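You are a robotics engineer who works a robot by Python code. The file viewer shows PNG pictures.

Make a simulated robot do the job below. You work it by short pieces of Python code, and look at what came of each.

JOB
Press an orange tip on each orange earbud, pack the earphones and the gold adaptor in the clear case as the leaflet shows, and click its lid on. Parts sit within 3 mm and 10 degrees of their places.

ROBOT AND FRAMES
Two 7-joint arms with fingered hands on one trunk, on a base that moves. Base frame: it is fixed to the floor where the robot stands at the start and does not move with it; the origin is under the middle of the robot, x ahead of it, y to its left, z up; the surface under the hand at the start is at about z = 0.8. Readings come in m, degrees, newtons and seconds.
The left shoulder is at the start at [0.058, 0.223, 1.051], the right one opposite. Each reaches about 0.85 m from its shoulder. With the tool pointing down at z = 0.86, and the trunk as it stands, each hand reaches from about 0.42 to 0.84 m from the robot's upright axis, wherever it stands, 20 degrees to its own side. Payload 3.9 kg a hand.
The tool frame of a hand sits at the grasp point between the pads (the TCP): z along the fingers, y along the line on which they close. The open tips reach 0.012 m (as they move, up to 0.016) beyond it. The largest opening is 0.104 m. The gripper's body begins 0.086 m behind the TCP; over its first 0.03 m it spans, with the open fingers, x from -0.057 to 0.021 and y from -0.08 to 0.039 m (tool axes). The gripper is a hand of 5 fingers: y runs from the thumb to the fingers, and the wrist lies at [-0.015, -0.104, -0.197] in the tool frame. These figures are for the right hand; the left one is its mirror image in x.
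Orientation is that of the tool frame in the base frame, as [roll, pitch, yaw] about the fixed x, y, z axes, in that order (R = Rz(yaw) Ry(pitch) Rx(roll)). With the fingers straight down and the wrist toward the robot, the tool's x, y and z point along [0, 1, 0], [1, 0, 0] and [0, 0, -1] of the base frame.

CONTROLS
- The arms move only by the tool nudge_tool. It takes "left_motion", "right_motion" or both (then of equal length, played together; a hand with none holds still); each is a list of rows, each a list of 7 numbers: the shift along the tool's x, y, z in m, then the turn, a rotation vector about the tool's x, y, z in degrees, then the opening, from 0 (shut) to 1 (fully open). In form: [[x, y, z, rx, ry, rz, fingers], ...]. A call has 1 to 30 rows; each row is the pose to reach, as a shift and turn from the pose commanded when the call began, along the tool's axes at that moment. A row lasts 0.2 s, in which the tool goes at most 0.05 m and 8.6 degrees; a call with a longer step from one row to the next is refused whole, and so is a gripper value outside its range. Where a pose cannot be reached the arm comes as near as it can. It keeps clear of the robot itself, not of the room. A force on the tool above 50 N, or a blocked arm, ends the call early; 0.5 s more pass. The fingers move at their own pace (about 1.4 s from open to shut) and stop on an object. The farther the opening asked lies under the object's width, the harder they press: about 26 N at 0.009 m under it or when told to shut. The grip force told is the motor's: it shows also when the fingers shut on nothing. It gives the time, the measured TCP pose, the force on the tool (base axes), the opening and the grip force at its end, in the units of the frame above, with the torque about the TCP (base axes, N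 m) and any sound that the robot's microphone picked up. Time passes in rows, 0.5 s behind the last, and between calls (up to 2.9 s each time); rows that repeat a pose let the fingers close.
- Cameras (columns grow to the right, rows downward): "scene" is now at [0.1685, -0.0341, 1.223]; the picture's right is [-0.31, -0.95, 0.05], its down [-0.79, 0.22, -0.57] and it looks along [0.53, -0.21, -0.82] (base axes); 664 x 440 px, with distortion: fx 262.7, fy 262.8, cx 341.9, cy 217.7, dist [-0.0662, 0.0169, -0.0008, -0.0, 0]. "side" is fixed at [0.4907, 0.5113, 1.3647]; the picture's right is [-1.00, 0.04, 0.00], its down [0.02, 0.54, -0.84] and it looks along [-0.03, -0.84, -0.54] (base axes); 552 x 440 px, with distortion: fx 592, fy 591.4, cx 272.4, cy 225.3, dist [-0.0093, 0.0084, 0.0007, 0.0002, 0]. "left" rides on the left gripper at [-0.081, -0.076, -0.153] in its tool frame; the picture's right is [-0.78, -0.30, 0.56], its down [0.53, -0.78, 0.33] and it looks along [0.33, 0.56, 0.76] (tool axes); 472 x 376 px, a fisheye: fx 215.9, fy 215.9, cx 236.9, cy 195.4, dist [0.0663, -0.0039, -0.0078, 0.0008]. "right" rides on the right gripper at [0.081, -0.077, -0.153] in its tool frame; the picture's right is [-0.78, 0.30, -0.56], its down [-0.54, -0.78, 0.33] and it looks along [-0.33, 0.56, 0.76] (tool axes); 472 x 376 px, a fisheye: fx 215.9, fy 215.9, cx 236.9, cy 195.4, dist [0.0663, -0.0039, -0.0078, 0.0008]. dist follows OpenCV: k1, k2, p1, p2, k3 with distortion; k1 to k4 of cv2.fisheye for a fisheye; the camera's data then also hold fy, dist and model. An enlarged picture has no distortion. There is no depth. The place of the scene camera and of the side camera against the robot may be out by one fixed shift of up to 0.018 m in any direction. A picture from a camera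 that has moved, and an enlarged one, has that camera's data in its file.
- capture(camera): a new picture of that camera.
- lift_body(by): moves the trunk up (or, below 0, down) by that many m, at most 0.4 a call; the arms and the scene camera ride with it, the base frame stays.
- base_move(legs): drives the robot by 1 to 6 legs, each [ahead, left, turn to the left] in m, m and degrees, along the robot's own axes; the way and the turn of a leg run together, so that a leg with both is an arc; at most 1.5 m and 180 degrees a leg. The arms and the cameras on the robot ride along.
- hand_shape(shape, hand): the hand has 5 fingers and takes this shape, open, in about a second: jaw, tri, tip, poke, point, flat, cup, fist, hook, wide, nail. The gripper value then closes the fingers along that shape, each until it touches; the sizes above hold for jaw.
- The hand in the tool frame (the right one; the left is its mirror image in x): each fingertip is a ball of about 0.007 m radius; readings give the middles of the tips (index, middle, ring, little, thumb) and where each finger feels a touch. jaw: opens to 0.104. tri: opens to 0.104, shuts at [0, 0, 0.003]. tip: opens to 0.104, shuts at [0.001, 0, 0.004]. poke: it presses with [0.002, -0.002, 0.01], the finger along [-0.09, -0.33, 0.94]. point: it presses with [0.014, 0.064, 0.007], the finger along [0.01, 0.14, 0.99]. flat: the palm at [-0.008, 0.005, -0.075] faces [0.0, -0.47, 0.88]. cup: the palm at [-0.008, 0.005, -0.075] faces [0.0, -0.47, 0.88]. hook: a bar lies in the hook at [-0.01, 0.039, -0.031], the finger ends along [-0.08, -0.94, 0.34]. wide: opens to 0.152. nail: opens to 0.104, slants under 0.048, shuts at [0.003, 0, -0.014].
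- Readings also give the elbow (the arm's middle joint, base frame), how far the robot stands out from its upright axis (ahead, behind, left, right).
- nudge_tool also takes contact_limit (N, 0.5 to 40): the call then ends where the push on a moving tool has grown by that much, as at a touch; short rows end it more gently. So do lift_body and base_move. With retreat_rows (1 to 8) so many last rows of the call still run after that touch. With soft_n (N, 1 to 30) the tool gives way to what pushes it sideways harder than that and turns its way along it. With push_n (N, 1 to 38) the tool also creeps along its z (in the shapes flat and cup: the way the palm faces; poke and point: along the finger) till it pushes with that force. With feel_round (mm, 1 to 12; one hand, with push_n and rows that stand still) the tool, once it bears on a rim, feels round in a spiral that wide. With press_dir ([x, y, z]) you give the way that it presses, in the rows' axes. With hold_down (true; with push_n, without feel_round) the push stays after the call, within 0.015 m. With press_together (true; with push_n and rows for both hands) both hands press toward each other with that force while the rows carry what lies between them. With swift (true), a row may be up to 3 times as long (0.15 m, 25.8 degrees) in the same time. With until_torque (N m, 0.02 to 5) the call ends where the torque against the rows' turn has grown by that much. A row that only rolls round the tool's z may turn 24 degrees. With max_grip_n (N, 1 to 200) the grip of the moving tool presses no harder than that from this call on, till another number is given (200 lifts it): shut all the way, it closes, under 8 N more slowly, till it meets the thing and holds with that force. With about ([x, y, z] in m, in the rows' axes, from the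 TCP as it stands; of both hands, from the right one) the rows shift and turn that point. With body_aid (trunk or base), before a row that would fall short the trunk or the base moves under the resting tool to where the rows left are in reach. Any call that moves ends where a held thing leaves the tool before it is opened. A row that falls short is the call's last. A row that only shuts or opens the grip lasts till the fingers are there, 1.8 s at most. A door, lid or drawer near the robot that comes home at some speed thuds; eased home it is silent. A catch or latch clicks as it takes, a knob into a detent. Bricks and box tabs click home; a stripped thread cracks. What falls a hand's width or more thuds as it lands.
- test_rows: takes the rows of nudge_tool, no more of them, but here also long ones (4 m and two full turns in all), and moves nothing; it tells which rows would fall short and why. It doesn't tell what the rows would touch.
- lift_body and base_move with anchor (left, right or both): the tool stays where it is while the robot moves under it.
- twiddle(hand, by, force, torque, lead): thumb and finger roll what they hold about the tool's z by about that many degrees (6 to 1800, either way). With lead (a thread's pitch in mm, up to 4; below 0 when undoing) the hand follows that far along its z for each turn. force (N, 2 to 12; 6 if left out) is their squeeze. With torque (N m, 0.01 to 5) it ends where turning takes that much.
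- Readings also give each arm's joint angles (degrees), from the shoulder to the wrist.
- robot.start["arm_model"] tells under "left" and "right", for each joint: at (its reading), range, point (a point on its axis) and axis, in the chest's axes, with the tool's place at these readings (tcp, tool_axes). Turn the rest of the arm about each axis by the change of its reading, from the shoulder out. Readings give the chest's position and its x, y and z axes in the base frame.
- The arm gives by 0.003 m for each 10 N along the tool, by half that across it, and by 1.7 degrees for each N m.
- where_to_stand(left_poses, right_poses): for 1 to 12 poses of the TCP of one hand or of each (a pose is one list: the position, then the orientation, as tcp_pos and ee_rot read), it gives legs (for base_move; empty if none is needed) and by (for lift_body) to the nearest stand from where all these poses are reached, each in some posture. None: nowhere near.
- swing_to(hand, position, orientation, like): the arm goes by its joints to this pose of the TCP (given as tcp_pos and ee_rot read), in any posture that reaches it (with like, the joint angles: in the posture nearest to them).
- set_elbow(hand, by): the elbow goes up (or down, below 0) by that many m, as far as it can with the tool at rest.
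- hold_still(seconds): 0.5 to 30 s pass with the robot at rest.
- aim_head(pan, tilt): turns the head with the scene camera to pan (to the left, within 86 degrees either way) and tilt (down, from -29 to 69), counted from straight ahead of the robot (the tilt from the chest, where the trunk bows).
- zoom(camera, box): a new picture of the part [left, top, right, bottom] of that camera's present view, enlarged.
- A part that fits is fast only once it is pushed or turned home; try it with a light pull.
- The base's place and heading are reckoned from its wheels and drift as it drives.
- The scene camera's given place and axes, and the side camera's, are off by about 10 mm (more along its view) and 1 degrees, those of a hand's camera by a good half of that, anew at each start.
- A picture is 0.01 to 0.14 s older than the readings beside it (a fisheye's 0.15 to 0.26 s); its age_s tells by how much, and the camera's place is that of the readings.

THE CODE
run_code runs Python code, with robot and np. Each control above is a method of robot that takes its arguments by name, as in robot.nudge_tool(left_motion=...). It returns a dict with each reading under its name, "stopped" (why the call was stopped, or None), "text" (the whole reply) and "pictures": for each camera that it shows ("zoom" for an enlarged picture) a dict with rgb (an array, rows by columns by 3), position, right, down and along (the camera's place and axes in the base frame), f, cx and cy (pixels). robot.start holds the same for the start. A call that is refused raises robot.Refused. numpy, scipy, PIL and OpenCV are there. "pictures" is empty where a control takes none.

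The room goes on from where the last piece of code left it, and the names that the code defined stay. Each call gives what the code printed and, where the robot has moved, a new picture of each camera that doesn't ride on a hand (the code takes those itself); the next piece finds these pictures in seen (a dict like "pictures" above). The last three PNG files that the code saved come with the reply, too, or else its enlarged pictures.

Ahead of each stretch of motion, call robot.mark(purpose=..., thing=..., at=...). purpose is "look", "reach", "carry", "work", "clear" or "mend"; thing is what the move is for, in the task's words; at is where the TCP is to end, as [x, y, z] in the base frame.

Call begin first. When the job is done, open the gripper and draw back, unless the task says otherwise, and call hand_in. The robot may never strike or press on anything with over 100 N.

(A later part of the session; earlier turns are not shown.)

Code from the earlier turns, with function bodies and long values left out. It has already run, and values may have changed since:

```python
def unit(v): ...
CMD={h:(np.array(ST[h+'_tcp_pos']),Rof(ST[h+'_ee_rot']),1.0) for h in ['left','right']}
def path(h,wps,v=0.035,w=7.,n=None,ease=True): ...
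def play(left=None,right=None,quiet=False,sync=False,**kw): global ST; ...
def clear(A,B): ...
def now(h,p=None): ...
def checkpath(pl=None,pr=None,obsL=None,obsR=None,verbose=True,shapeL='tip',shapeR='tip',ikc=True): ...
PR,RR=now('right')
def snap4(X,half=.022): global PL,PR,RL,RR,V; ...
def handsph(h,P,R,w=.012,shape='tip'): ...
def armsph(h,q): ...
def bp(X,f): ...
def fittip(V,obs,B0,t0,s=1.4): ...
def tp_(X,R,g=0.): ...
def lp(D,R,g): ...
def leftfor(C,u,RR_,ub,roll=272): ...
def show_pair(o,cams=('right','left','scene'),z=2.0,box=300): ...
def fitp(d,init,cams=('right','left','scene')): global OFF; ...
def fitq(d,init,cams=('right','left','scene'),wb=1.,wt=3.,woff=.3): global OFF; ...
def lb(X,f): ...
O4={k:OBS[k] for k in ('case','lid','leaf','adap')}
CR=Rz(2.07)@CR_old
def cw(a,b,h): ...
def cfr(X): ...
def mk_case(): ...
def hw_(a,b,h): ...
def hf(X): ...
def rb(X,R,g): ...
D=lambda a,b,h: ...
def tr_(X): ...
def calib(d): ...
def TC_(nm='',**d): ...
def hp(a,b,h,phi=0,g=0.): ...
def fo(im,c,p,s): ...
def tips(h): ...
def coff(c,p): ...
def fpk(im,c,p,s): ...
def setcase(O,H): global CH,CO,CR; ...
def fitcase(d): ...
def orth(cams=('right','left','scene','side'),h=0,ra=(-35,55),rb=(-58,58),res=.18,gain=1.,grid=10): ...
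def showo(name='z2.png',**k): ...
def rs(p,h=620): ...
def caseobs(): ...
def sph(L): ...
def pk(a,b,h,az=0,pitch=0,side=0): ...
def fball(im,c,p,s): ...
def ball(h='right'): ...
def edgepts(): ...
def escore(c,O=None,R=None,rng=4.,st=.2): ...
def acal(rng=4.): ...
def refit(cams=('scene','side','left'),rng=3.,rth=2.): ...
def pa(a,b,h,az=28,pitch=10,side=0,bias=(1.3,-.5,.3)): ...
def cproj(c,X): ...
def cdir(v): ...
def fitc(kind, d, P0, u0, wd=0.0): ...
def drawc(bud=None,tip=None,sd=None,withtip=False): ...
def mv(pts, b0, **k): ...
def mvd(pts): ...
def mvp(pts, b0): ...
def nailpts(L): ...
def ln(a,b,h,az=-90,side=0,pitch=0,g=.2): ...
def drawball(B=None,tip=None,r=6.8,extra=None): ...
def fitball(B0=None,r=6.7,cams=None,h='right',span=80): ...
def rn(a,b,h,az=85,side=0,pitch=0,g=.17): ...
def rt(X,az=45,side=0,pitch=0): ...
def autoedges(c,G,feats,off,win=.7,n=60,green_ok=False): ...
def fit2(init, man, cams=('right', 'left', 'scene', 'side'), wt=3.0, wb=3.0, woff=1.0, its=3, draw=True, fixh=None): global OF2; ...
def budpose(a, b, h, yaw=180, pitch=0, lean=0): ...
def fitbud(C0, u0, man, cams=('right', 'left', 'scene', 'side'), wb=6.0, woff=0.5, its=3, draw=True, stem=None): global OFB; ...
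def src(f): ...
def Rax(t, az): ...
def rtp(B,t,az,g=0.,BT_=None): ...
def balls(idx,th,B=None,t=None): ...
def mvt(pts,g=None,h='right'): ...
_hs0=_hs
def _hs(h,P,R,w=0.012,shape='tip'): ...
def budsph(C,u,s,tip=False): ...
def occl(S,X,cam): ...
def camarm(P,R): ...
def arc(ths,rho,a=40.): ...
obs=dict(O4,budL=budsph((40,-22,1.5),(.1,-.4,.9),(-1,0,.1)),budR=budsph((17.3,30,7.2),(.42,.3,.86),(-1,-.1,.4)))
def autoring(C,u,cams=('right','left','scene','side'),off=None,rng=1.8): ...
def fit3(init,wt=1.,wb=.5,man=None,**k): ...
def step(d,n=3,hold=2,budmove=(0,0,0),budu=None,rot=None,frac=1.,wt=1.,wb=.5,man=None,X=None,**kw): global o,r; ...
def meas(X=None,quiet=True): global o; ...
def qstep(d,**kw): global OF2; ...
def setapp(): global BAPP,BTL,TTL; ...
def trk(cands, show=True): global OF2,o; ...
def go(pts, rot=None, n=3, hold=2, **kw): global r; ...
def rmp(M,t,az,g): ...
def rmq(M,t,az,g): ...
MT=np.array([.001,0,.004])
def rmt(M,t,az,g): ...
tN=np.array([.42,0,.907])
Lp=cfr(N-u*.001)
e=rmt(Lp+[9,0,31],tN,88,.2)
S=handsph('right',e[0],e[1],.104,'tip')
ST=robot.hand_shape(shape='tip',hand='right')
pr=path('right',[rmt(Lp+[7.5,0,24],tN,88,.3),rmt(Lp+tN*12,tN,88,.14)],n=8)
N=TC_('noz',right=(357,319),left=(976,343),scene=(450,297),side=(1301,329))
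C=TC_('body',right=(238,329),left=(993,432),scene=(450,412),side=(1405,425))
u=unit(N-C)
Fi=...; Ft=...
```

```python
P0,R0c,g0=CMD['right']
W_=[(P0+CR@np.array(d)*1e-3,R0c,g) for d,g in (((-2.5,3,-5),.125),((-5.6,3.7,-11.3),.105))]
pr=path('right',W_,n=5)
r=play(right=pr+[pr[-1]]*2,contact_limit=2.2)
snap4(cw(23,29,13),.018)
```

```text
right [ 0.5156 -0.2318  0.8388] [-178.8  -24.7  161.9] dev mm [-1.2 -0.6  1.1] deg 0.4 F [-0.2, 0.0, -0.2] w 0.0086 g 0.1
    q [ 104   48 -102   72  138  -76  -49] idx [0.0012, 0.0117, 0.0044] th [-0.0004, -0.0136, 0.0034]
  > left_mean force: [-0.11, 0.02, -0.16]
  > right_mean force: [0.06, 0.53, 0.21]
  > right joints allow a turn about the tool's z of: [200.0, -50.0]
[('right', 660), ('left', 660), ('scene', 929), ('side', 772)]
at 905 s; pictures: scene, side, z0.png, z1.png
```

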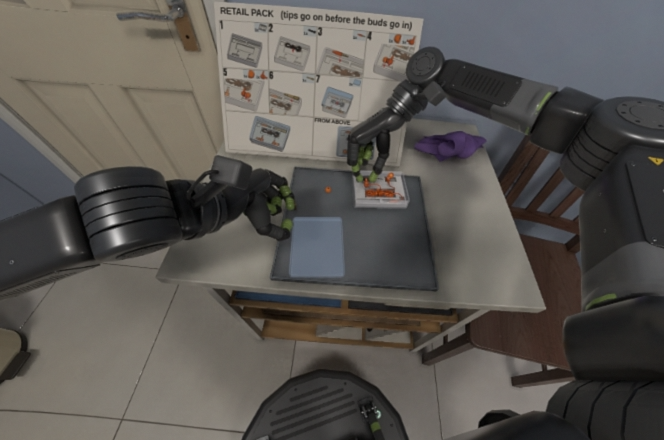

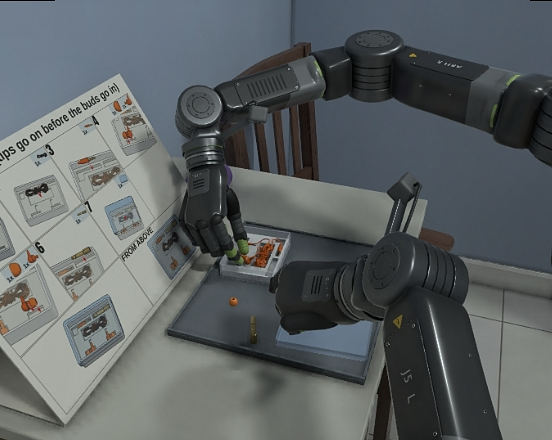

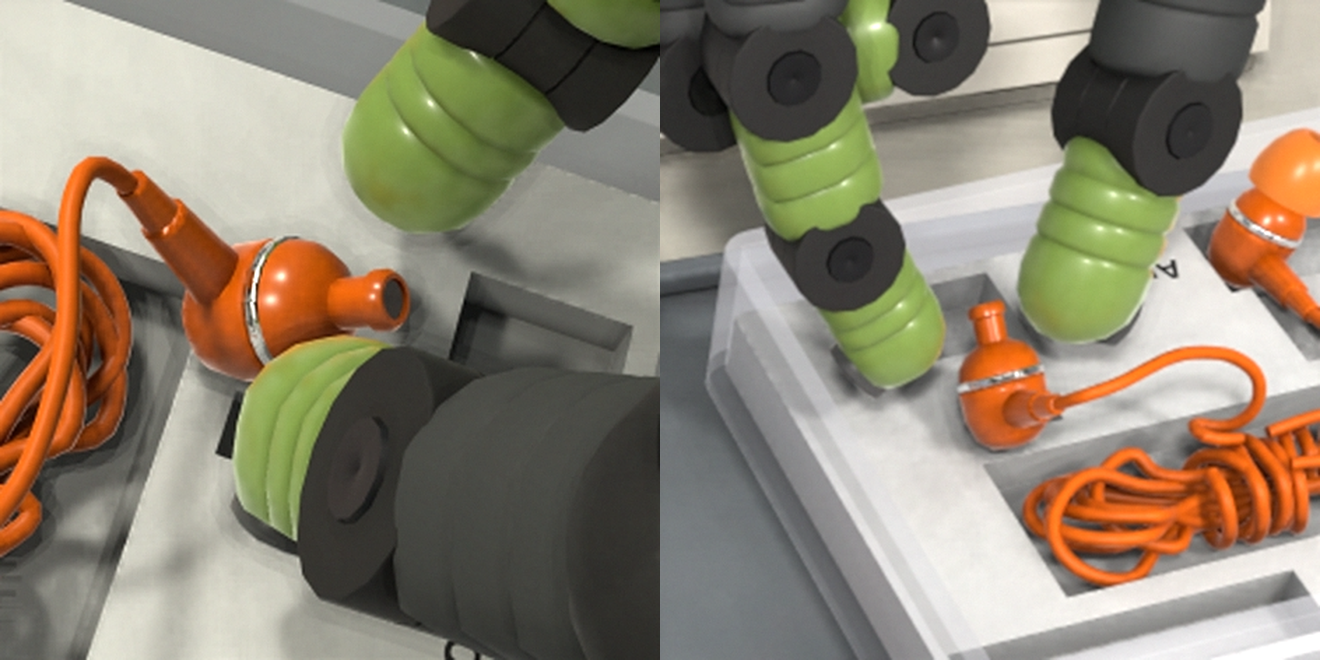

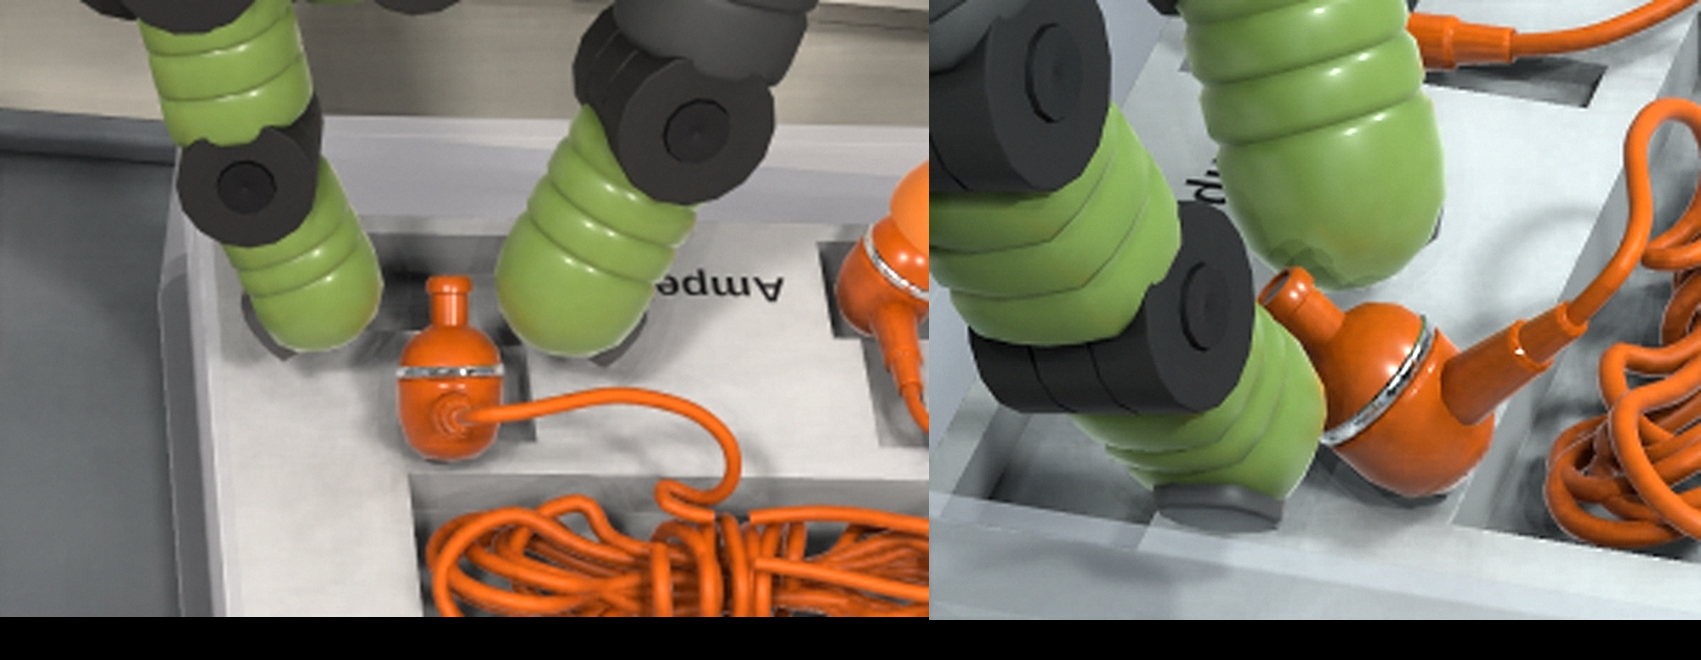

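```python
N=TC_('noz',right=(393,298),left=(987,305),scene=(449,279),side=(1279,289))
C=TC_('body',right=(267,310),left=(1002,395),scene=(450,392),side=(1398,398));u=unit(N-C)
Fi,Ft=balls(dict(right=(424,152),left=(891,334),scene=(317,288),side=(1232,410)),dict(left=(1082,279),scene=(572,283),side=(1337,180)),N-u*.0012,u)
d=(N-u*.0012-(Fi+Ft)/2)@CR*1e3;print('offset',d.round(1))
if abs(d[0])<1.6 and abs(d[2])<1.6:
    P0,R0c,g0=CMD['right'];P1=P0+CR@(d*[.8,.5,.8])*1e-3
    r=play(right=[(P1,R0c,g0),(P1,R0c,g0)]+[(P1,R0c,0.)]*5,max_grip_n=4)
    snap4(cw(23,29,13),.018)
```

```text
noz [25.9 29.1 15.5] [-0.9  0.2 -0.3 -0.1 -0.2 -0.1 -0.5 -0.2]
body [17.6 28.7  7.1] [-0.6  0.1  0.1 -0.2 -0.2  0.  -0.5  0. ]
idx [25.3 42.6 14.6] [-0.7 -0.1 -0.1 -0.   0.1 -0.1 -0.6  0. ]
th [25.1 16.  16.2] [-0.3  0.6  0.2 -0.3 -0.  -0.5]
in tool idx [-0.4 10.7  4.5] th [ -0.3 -16.    3.2] span 26.7
tip base from the balls' middle, tool axes [-0.2 -0.3  0.8] hole [-3.2  0.1 -7.4] line in tool [-0.001  0.999  0.049]
offset [-0.1 -0.3 -0.8]
right [ 0.5171 -0.2315  0.8382] [-178.8  -24.7  161.9] dev mm [ 0.4 -0.2  1.1] deg 0.4 F [0.7, -0.5, 1.0] w 0.0002 g 4.2
    q [ 104   48 -102   72  138  -76  -49] idx [0.0023, 0.0041, 0.0041] th [0.0002, -0.0059, 0.0038]
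  > left_mean force: [0.28, 0.13, 0.16]
  > right_mean force: [0.08, -0.03, 0.33]
  > right joints allow a turn about the tool's z of: [200.0, -50.0]
[('right', 660), ('left', 660), ('scene', 929), ('side', 772)]
at 908 s; pictures: scene, side, z0.png, z1.png
```

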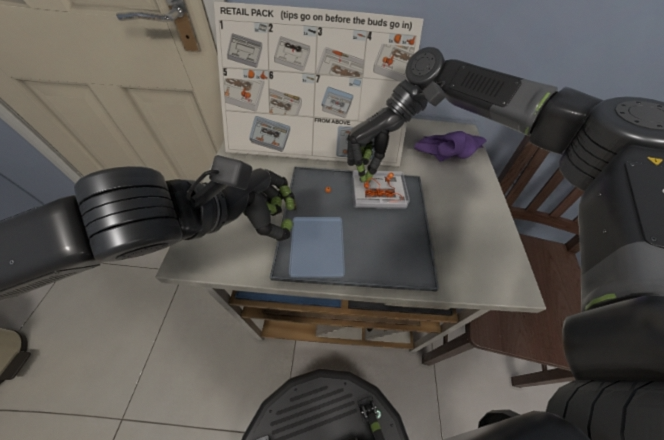

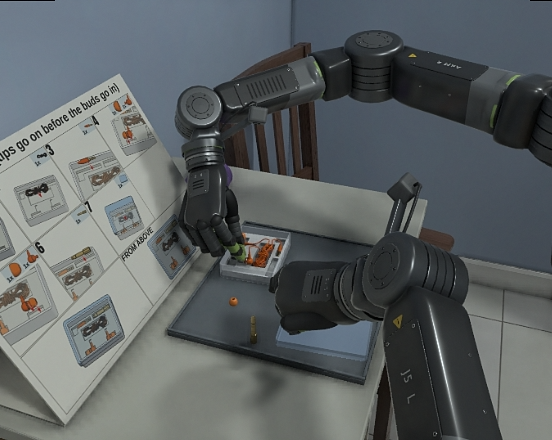

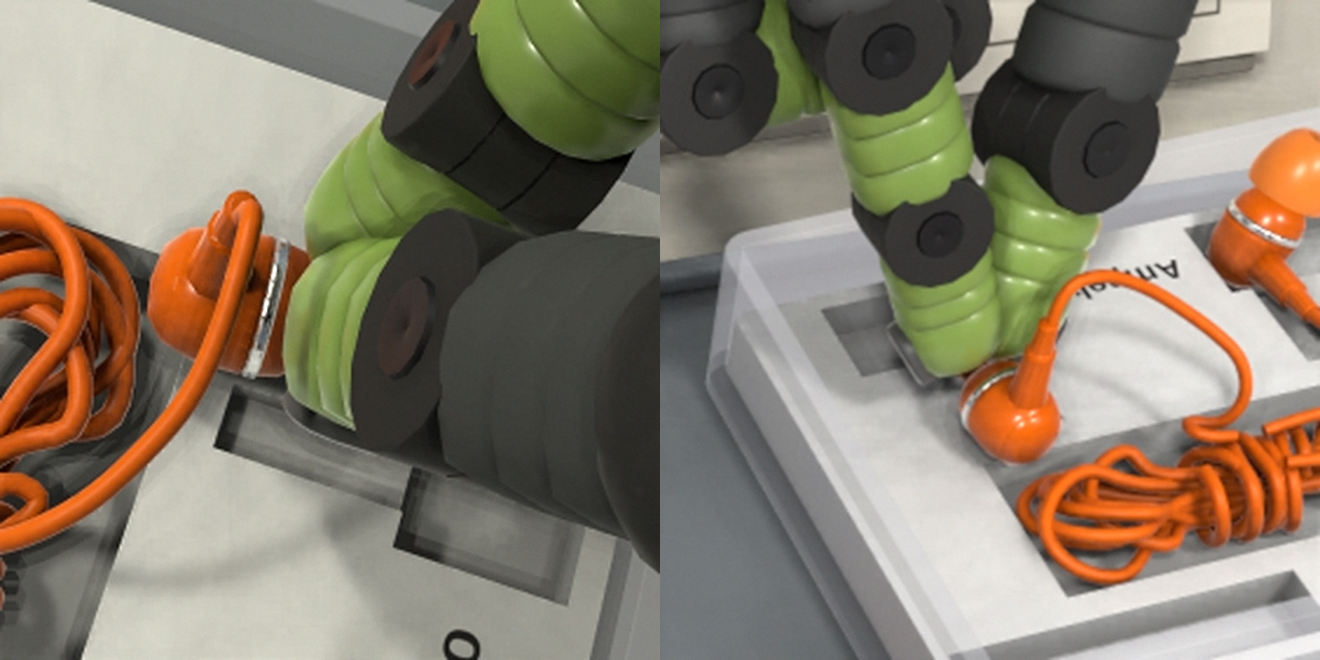

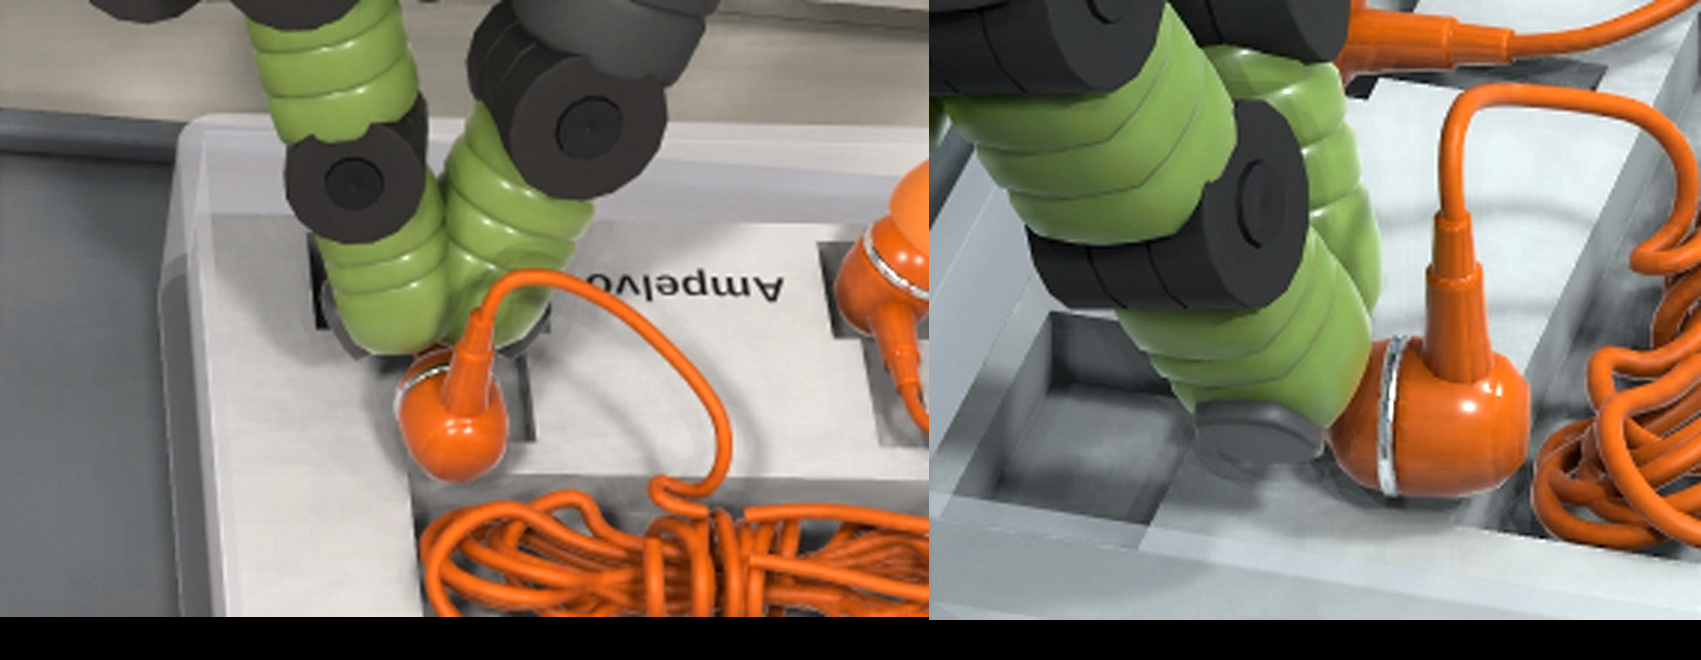

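```python
P0,R0c,_=CMD['right'];Pk,Rk=now('right')
MT=((Fi+Ft)/2-PR)@RR*0+np.array([0.,-.0025,.004])
robot.mark(purpose='mend',thing='right earbud that slipped from the pinch',at=rmt((9,28,28),(.15,0,1),90,0)[0].round(4).tolist())
pr=path('right',[(P0+CR@np.array([1.5,0,3])*1e-3,R0c,0.),(P0+CR@np.array([3,0,8])*1e-3,R0c,.02),rmt((25,28.5,29),(.33,0,1),89,.02),rmt((14,28.5,31),(.2,0,1),90,.02)],v=.005,w=4)
r=play(right=pr+[pr[-1]]*3)
snap4(cw(15,28,15),.026)
```

```text
right [ 0.5041 -0.2293  0.8565] [-179.8  -11.1  163.6] dev mm [-0.6 -0.1  1.4] deg 0.5 F [0.1, -0.1, -0.5] w 0.0002 g 3.9
    q [ 108   56 -101   88  129  -66  -47] idx [0.0022, 0.0022, 0.0029] th [-0.0015, -0.0061, 0.0038]
  > left_mean force: [0.04, -0.15, -0.02]
  > right_mean force: [-0.14, 0.03, -0.05]
  > right joints allow a turn about the tool's z of: [220.0, -120.0]
[('right', 660), ('left', 660), ('scene', 929), ('side', 772)]
at 911 s; pictures: scene, side, z0.png, z1.png
```

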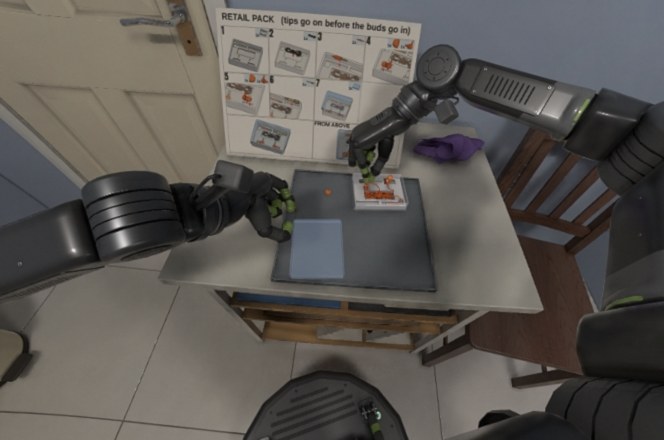

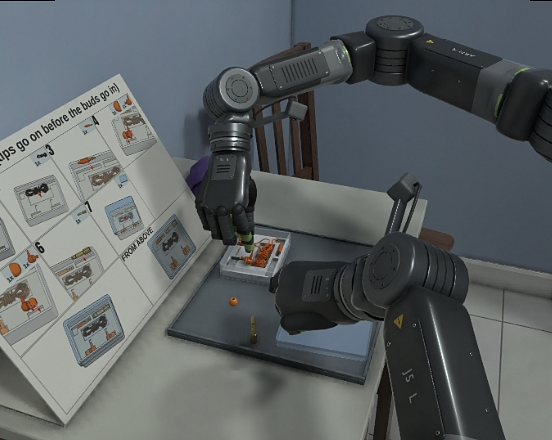

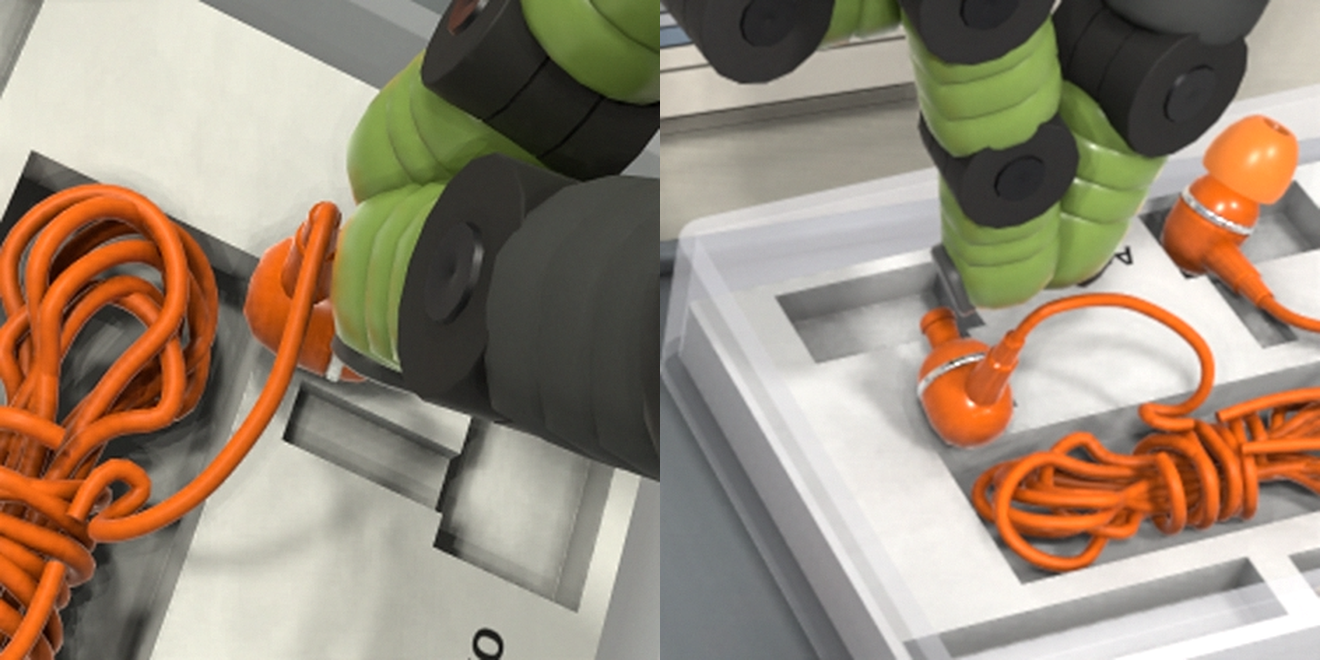

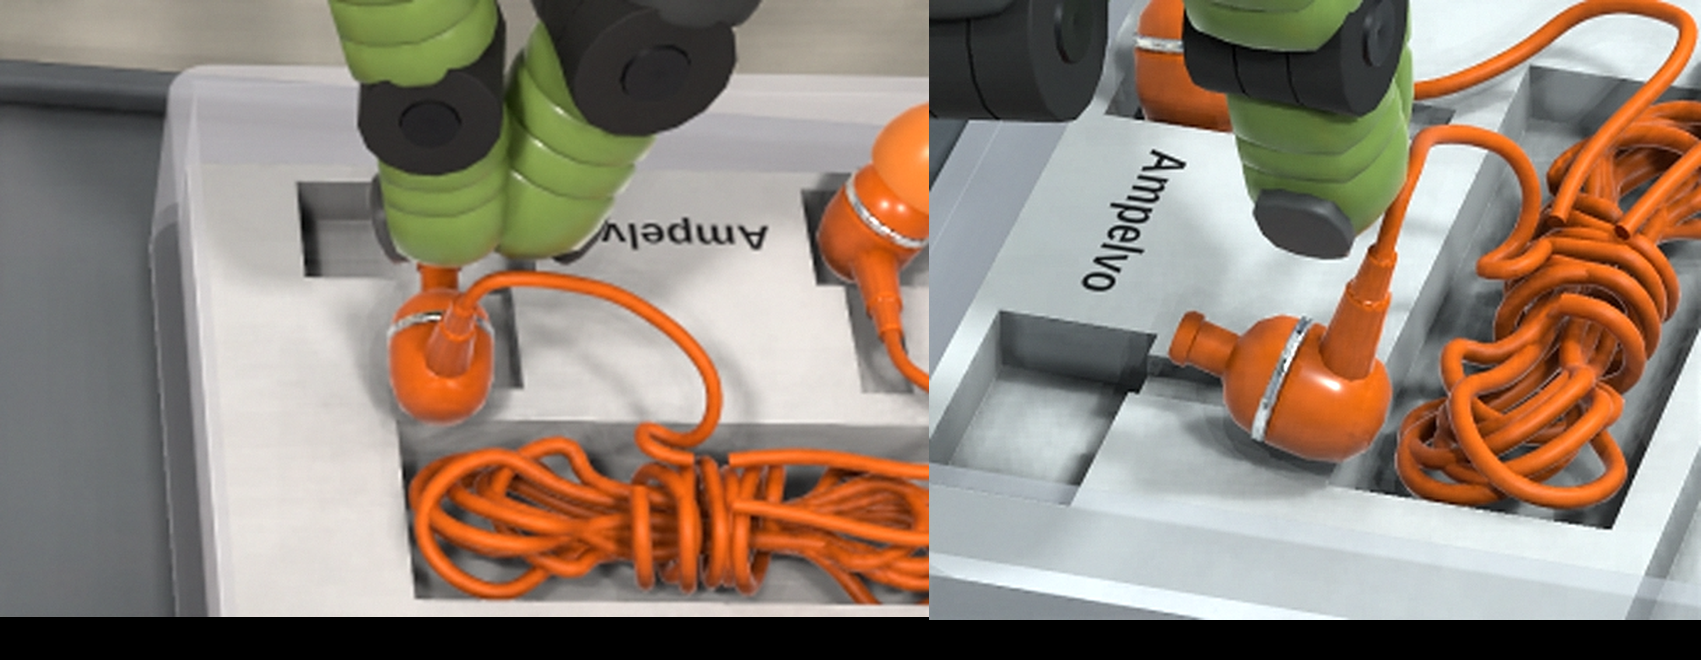

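```python
P0,R0c,_=CMD['right'];P1=P0+CR@np.array([3.5,1.5,-2])*1e-3
r=play(right=[((P0+P1)/2,R0c,.05),(P1,R0c,.032),(P1,R0c,.032),(P1,R0c,.032),(P1,R0c,.032)])
snap4(cw(15,28,15),.022)
```

```text
right [ 0.5081 -0.2292  0.8535] [-179.8  -11.1  163.6] dev mm [-0.4 -0.5  0.4] deg 0.5 F [-0.3, 0.2, -0.2] w 0.0019 g 0.0
    q [ 107   55 -101   87  129  -66  -48] idx [0.0013, 0.0082, 0.0035] th [-0.0004, -0.0093, 0.0032]
  > left_mean force: [0.07, 0.26, -0.14]
  > right_mean force: [-0.11, 0.07, 0.42]
  > right joints allow a turn about the tool's z of: [220.0, -120.0]
[('right', 660), ('left', 660), ('scene', 929), ('side', 772)]
at 914 s; pictures: scene, side, z0.png, z1.png
```

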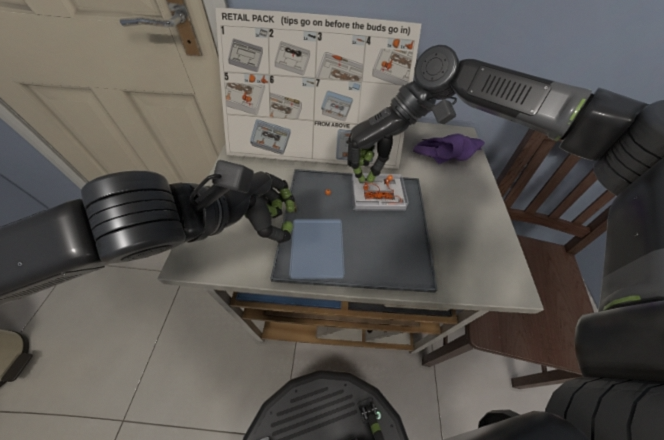

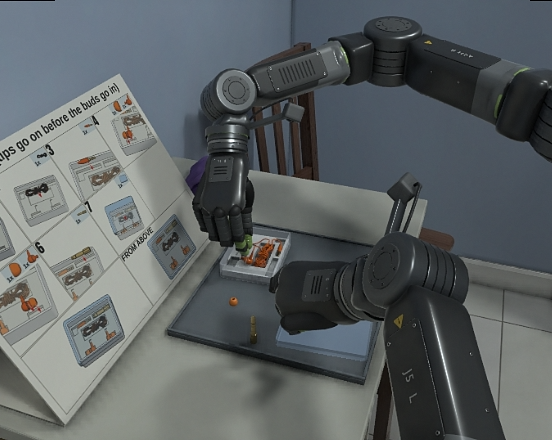

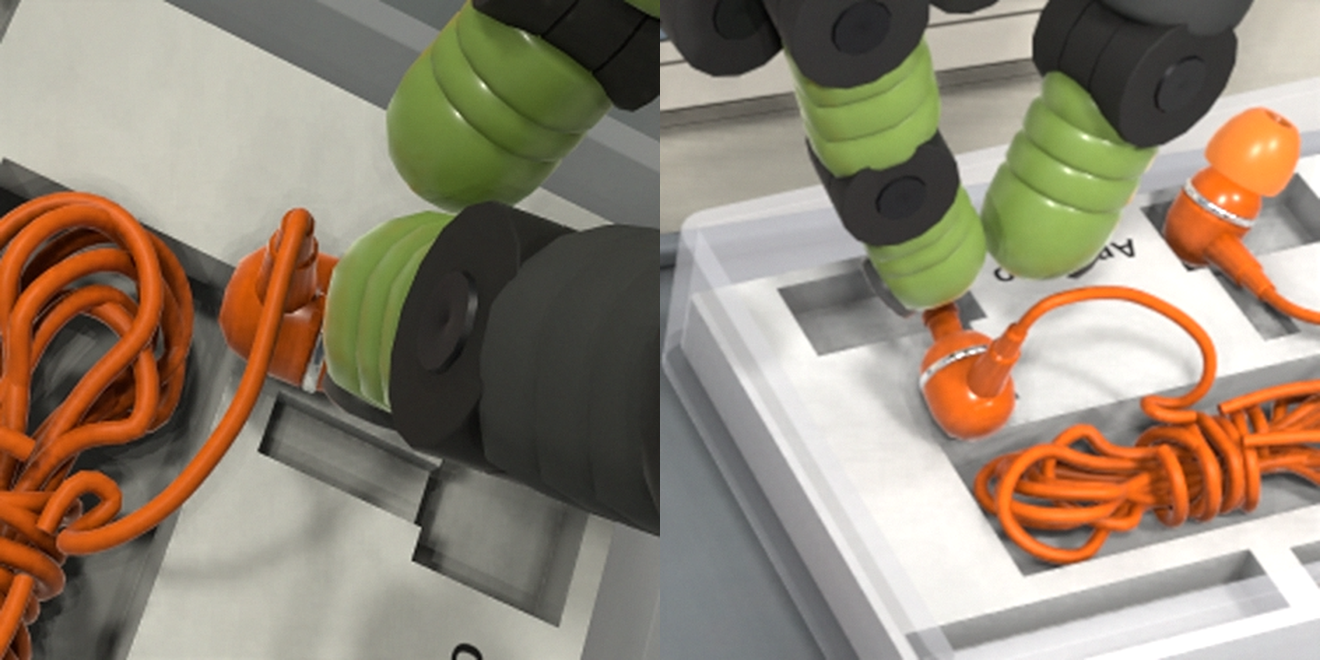

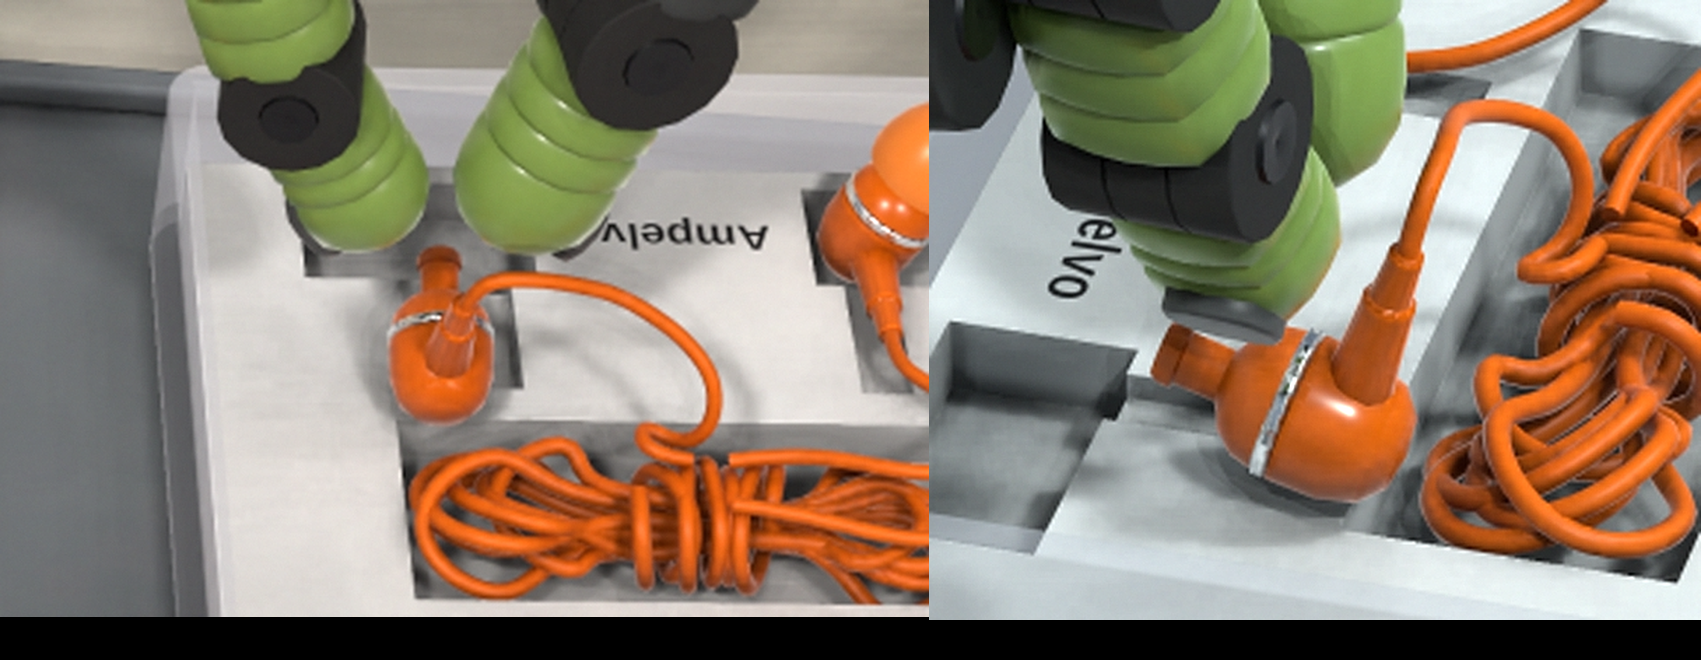

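```python
N=TC_('noz',left=(938,312),scene=(439,256),side=(1165,352))
C=TC_('body',right=(300,322),left=(967,386),scene=(440,355),side=(1314,417));u=unit(N-C);print((u@CR).round(2))
E=TC_('stem end',right=(292,236),left=(1014,334),scene=(463,308),side=(1408,256))
E2=TC_('stem step',left=(1003,357),scene=(455,330),side=(1389,302))
Fi,Ft=balls(dict(right=(470,124),left=(926,250),scene=(358,182),side=(1245,228)),dict(left=(1047,212),scene=(535,177),side=(1312,88)))
print('middle',cfr((Fi+Ft)/2));MT=((Fi+Ft)/2-PR)@RR;print(MT)
TC_('cord top',left=(1085,294),scene=(525,280),side=(1480,108))
TC_('hank end near',right=(183,320),left=(1000,465),scene=(500,455),side=(1432,480))
```

```text
noz [26.6 27.9  9.9] [ 0.1 -0.1 -0.1  0.3 -0.1 -0.1]
body [15.1 28.6  6.8] [ 0.3  0.1  0.1  0.1 -0.3  0.3  0.1 -0.3]
[ 0.96 -0.05  0.26]
stem end [ 8.2 28.7 21.8] [ 0.2 -0.1  0.4 -0.  -0.2  0.1 -0.2  0.1]
stem step [ 9.4 28.7 17.3] [ 0.2 -0.3 -0.1  0.   0.1  0.3]
idx [16.5 39.6 31. ] [ 0.3 -0.  -0.4  0.2  0.2  0.4  0.1 -0.5]
th [17.4 22.  31.3] [ 0.3  0.6 -0.5  0.3 -0.6 -0.8]
in tool idx [-0.2  6.6  3.1] th [ -1.1 -10.9   2.7] span 17.6
middle [17.  30.8 31.1]
[-0.0007 -0.0022  0.0029]
cord top [ 3.7 24.  31.3] [ 0.3 -0.5 -0.1 -0.2  0.2  0.8]
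hank end near [ 6.9 25.3  0.4] [-0.4  1.6  1.1 -0.9 -3.4  0.2  0.6 -0.3]
at 914 s; pictures: none, as the robot has not moved
```

```python
MG=cfr((Fi+Ft)/2)
def gv(pts,n=None,hold=2,**kw):
    # move the groove's middle through case points (relative to last measured MG)
    global MG,r
    P0,R0c,g=CMD['right'];w=[(P0+CR@(np.array(p,float)-MG)*1e-3,R0c,g) for p in pts]
    pl=path('right',w,v=kw.pop('v',.003)) if n is None else path('right',w,n=n,ease=False)
    r=play(right=pl+[pl[-1]]*hold,**kw);MG=MG+(CMD['right'][0]-P0)@CR*1e3
robot.mark(purpose='work',thing='right earbud, pushed into its pocket',at=(CMD['right'][0]+CR@(np.array([30,22,11])-MG)*1e-3).round(4).tolist())
gv([(17,29,23),(15,28.8,18.8),(11.5,28.8,17.3),(8.5,28.8,16.3)],contact_limit=2.2)
snap4(cw(12,28,12),.022)
```

```text
right [ 0.4995 -0.2284  0.8408] [-179.8  -11.1  163.6] dev mm [-0.3 -0.1  2.5] deg 0.5 F [0.1, -0.4, -0.4] w 0.0018 g 3.5
    q [ 105   57 -101   89  128  -64  -48] idx [0.0013, 0.0082, 0.0035] th [-0.0004, -0.0093, 0.0032]
  > left_mean force: [-0.09, 0.18, -0.2]
  > right_mean force: [-0.24, -0.02, -0.29]
  > right joints allow a turn about the tool's z of: [220.0, -120.0]
[('right', 660), ('left', 660), ('scene', 929), ('side', 772)]
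at 917 s; pictures: scene, side, z0.png, z1.png
```

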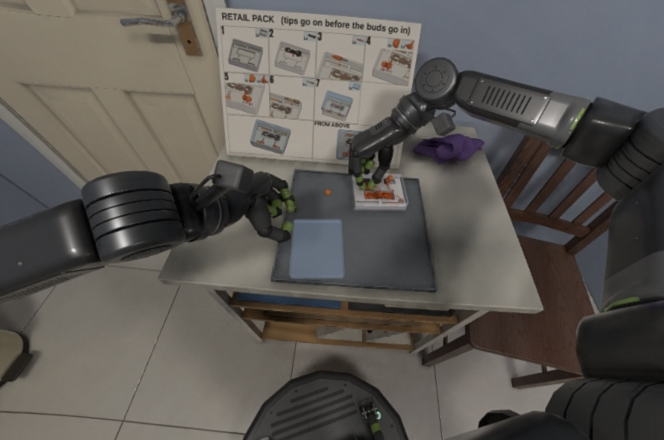

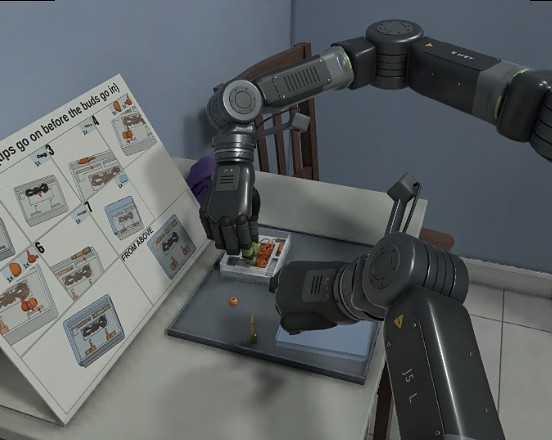

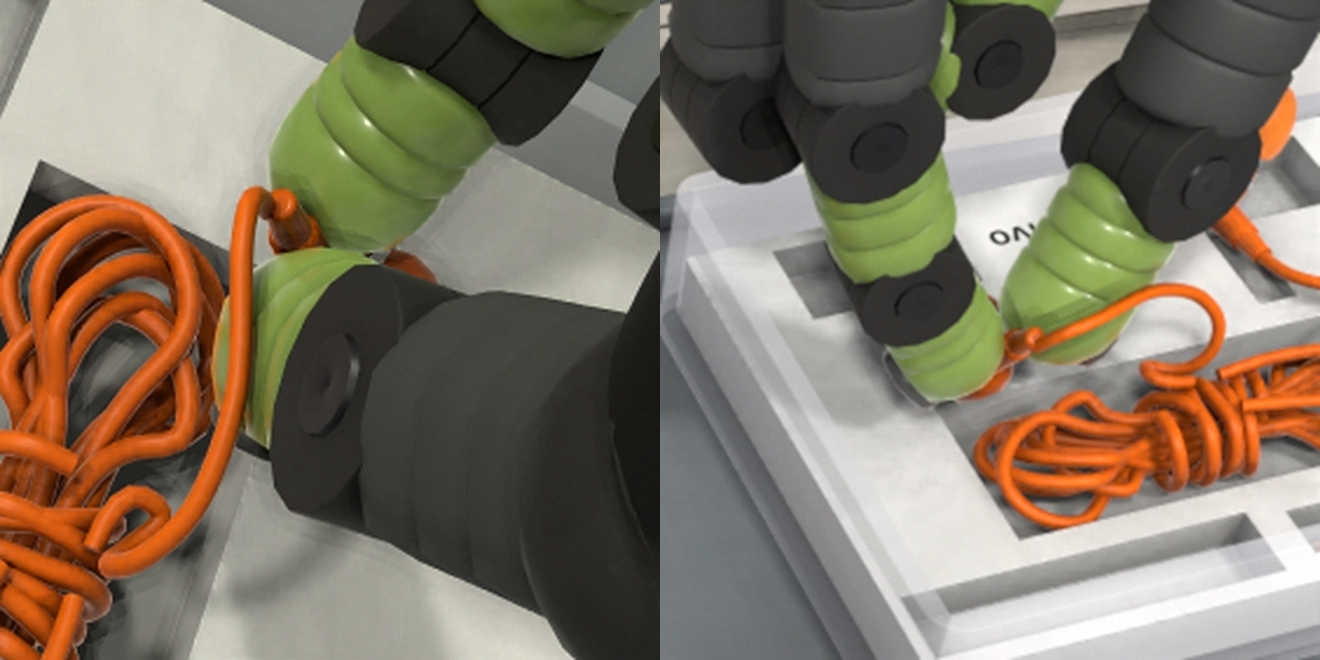

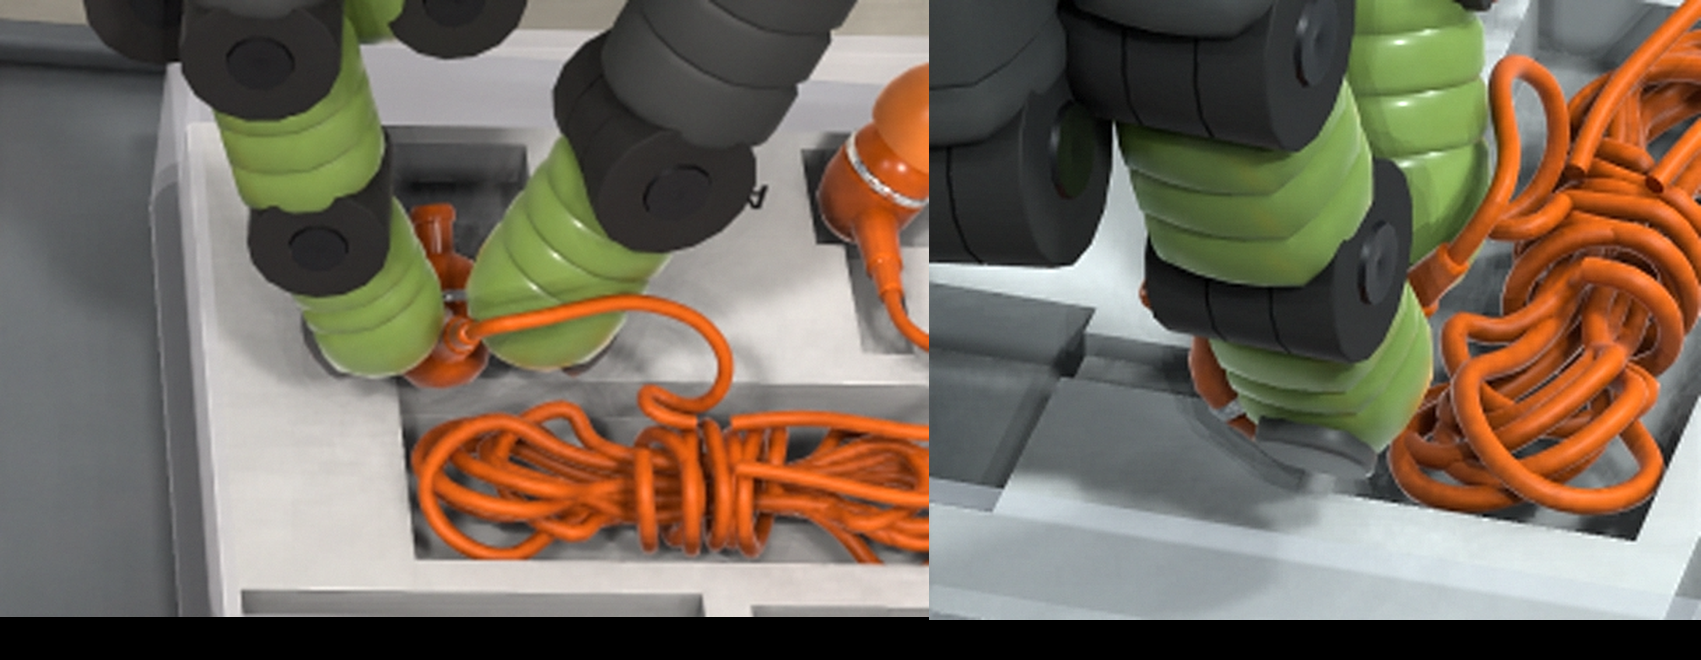

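```python
N=TC_('noz',left=(985,293),scene=(433,206),side=(1140,292))
E=TC_('stem end',right=(280,203),left=(1030,338),scene=(463,330),side=(1450,262))
Fi,Ft=balls(dict(right=(352,170),left=(947,345),scene=(378,312),side=(1345,385)),dict(left=(1064,305),scene=(545,298),side=(1402,190)))
print('middle',cfr((Fi+Ft)/2),'FK',cfr(PR+RR@MT),MG);print(ST.get('right_touch'),ST['right_grasp_force'])
```

```text
noz [24.  26.2 11.2] [-4.  -2.2  2.6  2.4  1.7 -0.5]
stem end [ 2.4 29.  19.7] [-1.   0.  -0.2  0.4 -0.2 -0.5 -0.6 -0.6]
idx [ 8.4 36.7 14.8] [-1.1  0.1 -0.7  0.9 -0.2  0.1 -1.  -1.8]
th [ 8.2 19.9 17.9] [ 0.6  0.3 -0.5 -0.2 -0.3  0. ]
in tool idx [0.4 5.9 4.3] th [  1.1 -10.9   1.3] span 17.1
middle [ 8.3 28.3 16.3] FK [ 9.7 28.6 15.9] [ 8.5 28.8 16.3]
None 3.5
at 917 s; pictures: none, as the robot has not moved
```

```python
MG=np.array([9.,28.5,16.1])
gv([(12.5,27.8,15.2),(18,25.5,13.8)],contact_limit=2.2)
snap4(cw(21,25,11),.022)
```

```text
right [ 0.504  -0.2299  0.8389] [-179.7  -11.1  163.6] dev mm [0. 0. 0.] deg 0.0 F [0.5, 0.3, 0.5] w 0.0001 g 1.0
    q [ 105   56 -101   88  128  -65  -48] idx [0.0003, 0.0066, 0.0053] th [0.0, -0.0082, 0.0024]
  > right_touch: [[-0.0001, 0.0023, 0.0069], -, -, -, [-0.002, -0.0028, 0.0069]]
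  > right joints allow a turn about the tool's z of: [220.0, -120.0]
  > stopped in row 4 (right hand): the force on the tool changed by as much as was asked; the commanded pose now lies on the row's line, as far along as the tool got
STOPPED stopped in row 4 (right hand): the force on the tool changed by as much as was asked; the commanded pose now lies on the row's line, as far along as the tool got
[('right', 660), ('left', 660), ('scene', 929), ('side', 772)]
at 918 s; pictures: scene, side, z0.png, z1.png
```

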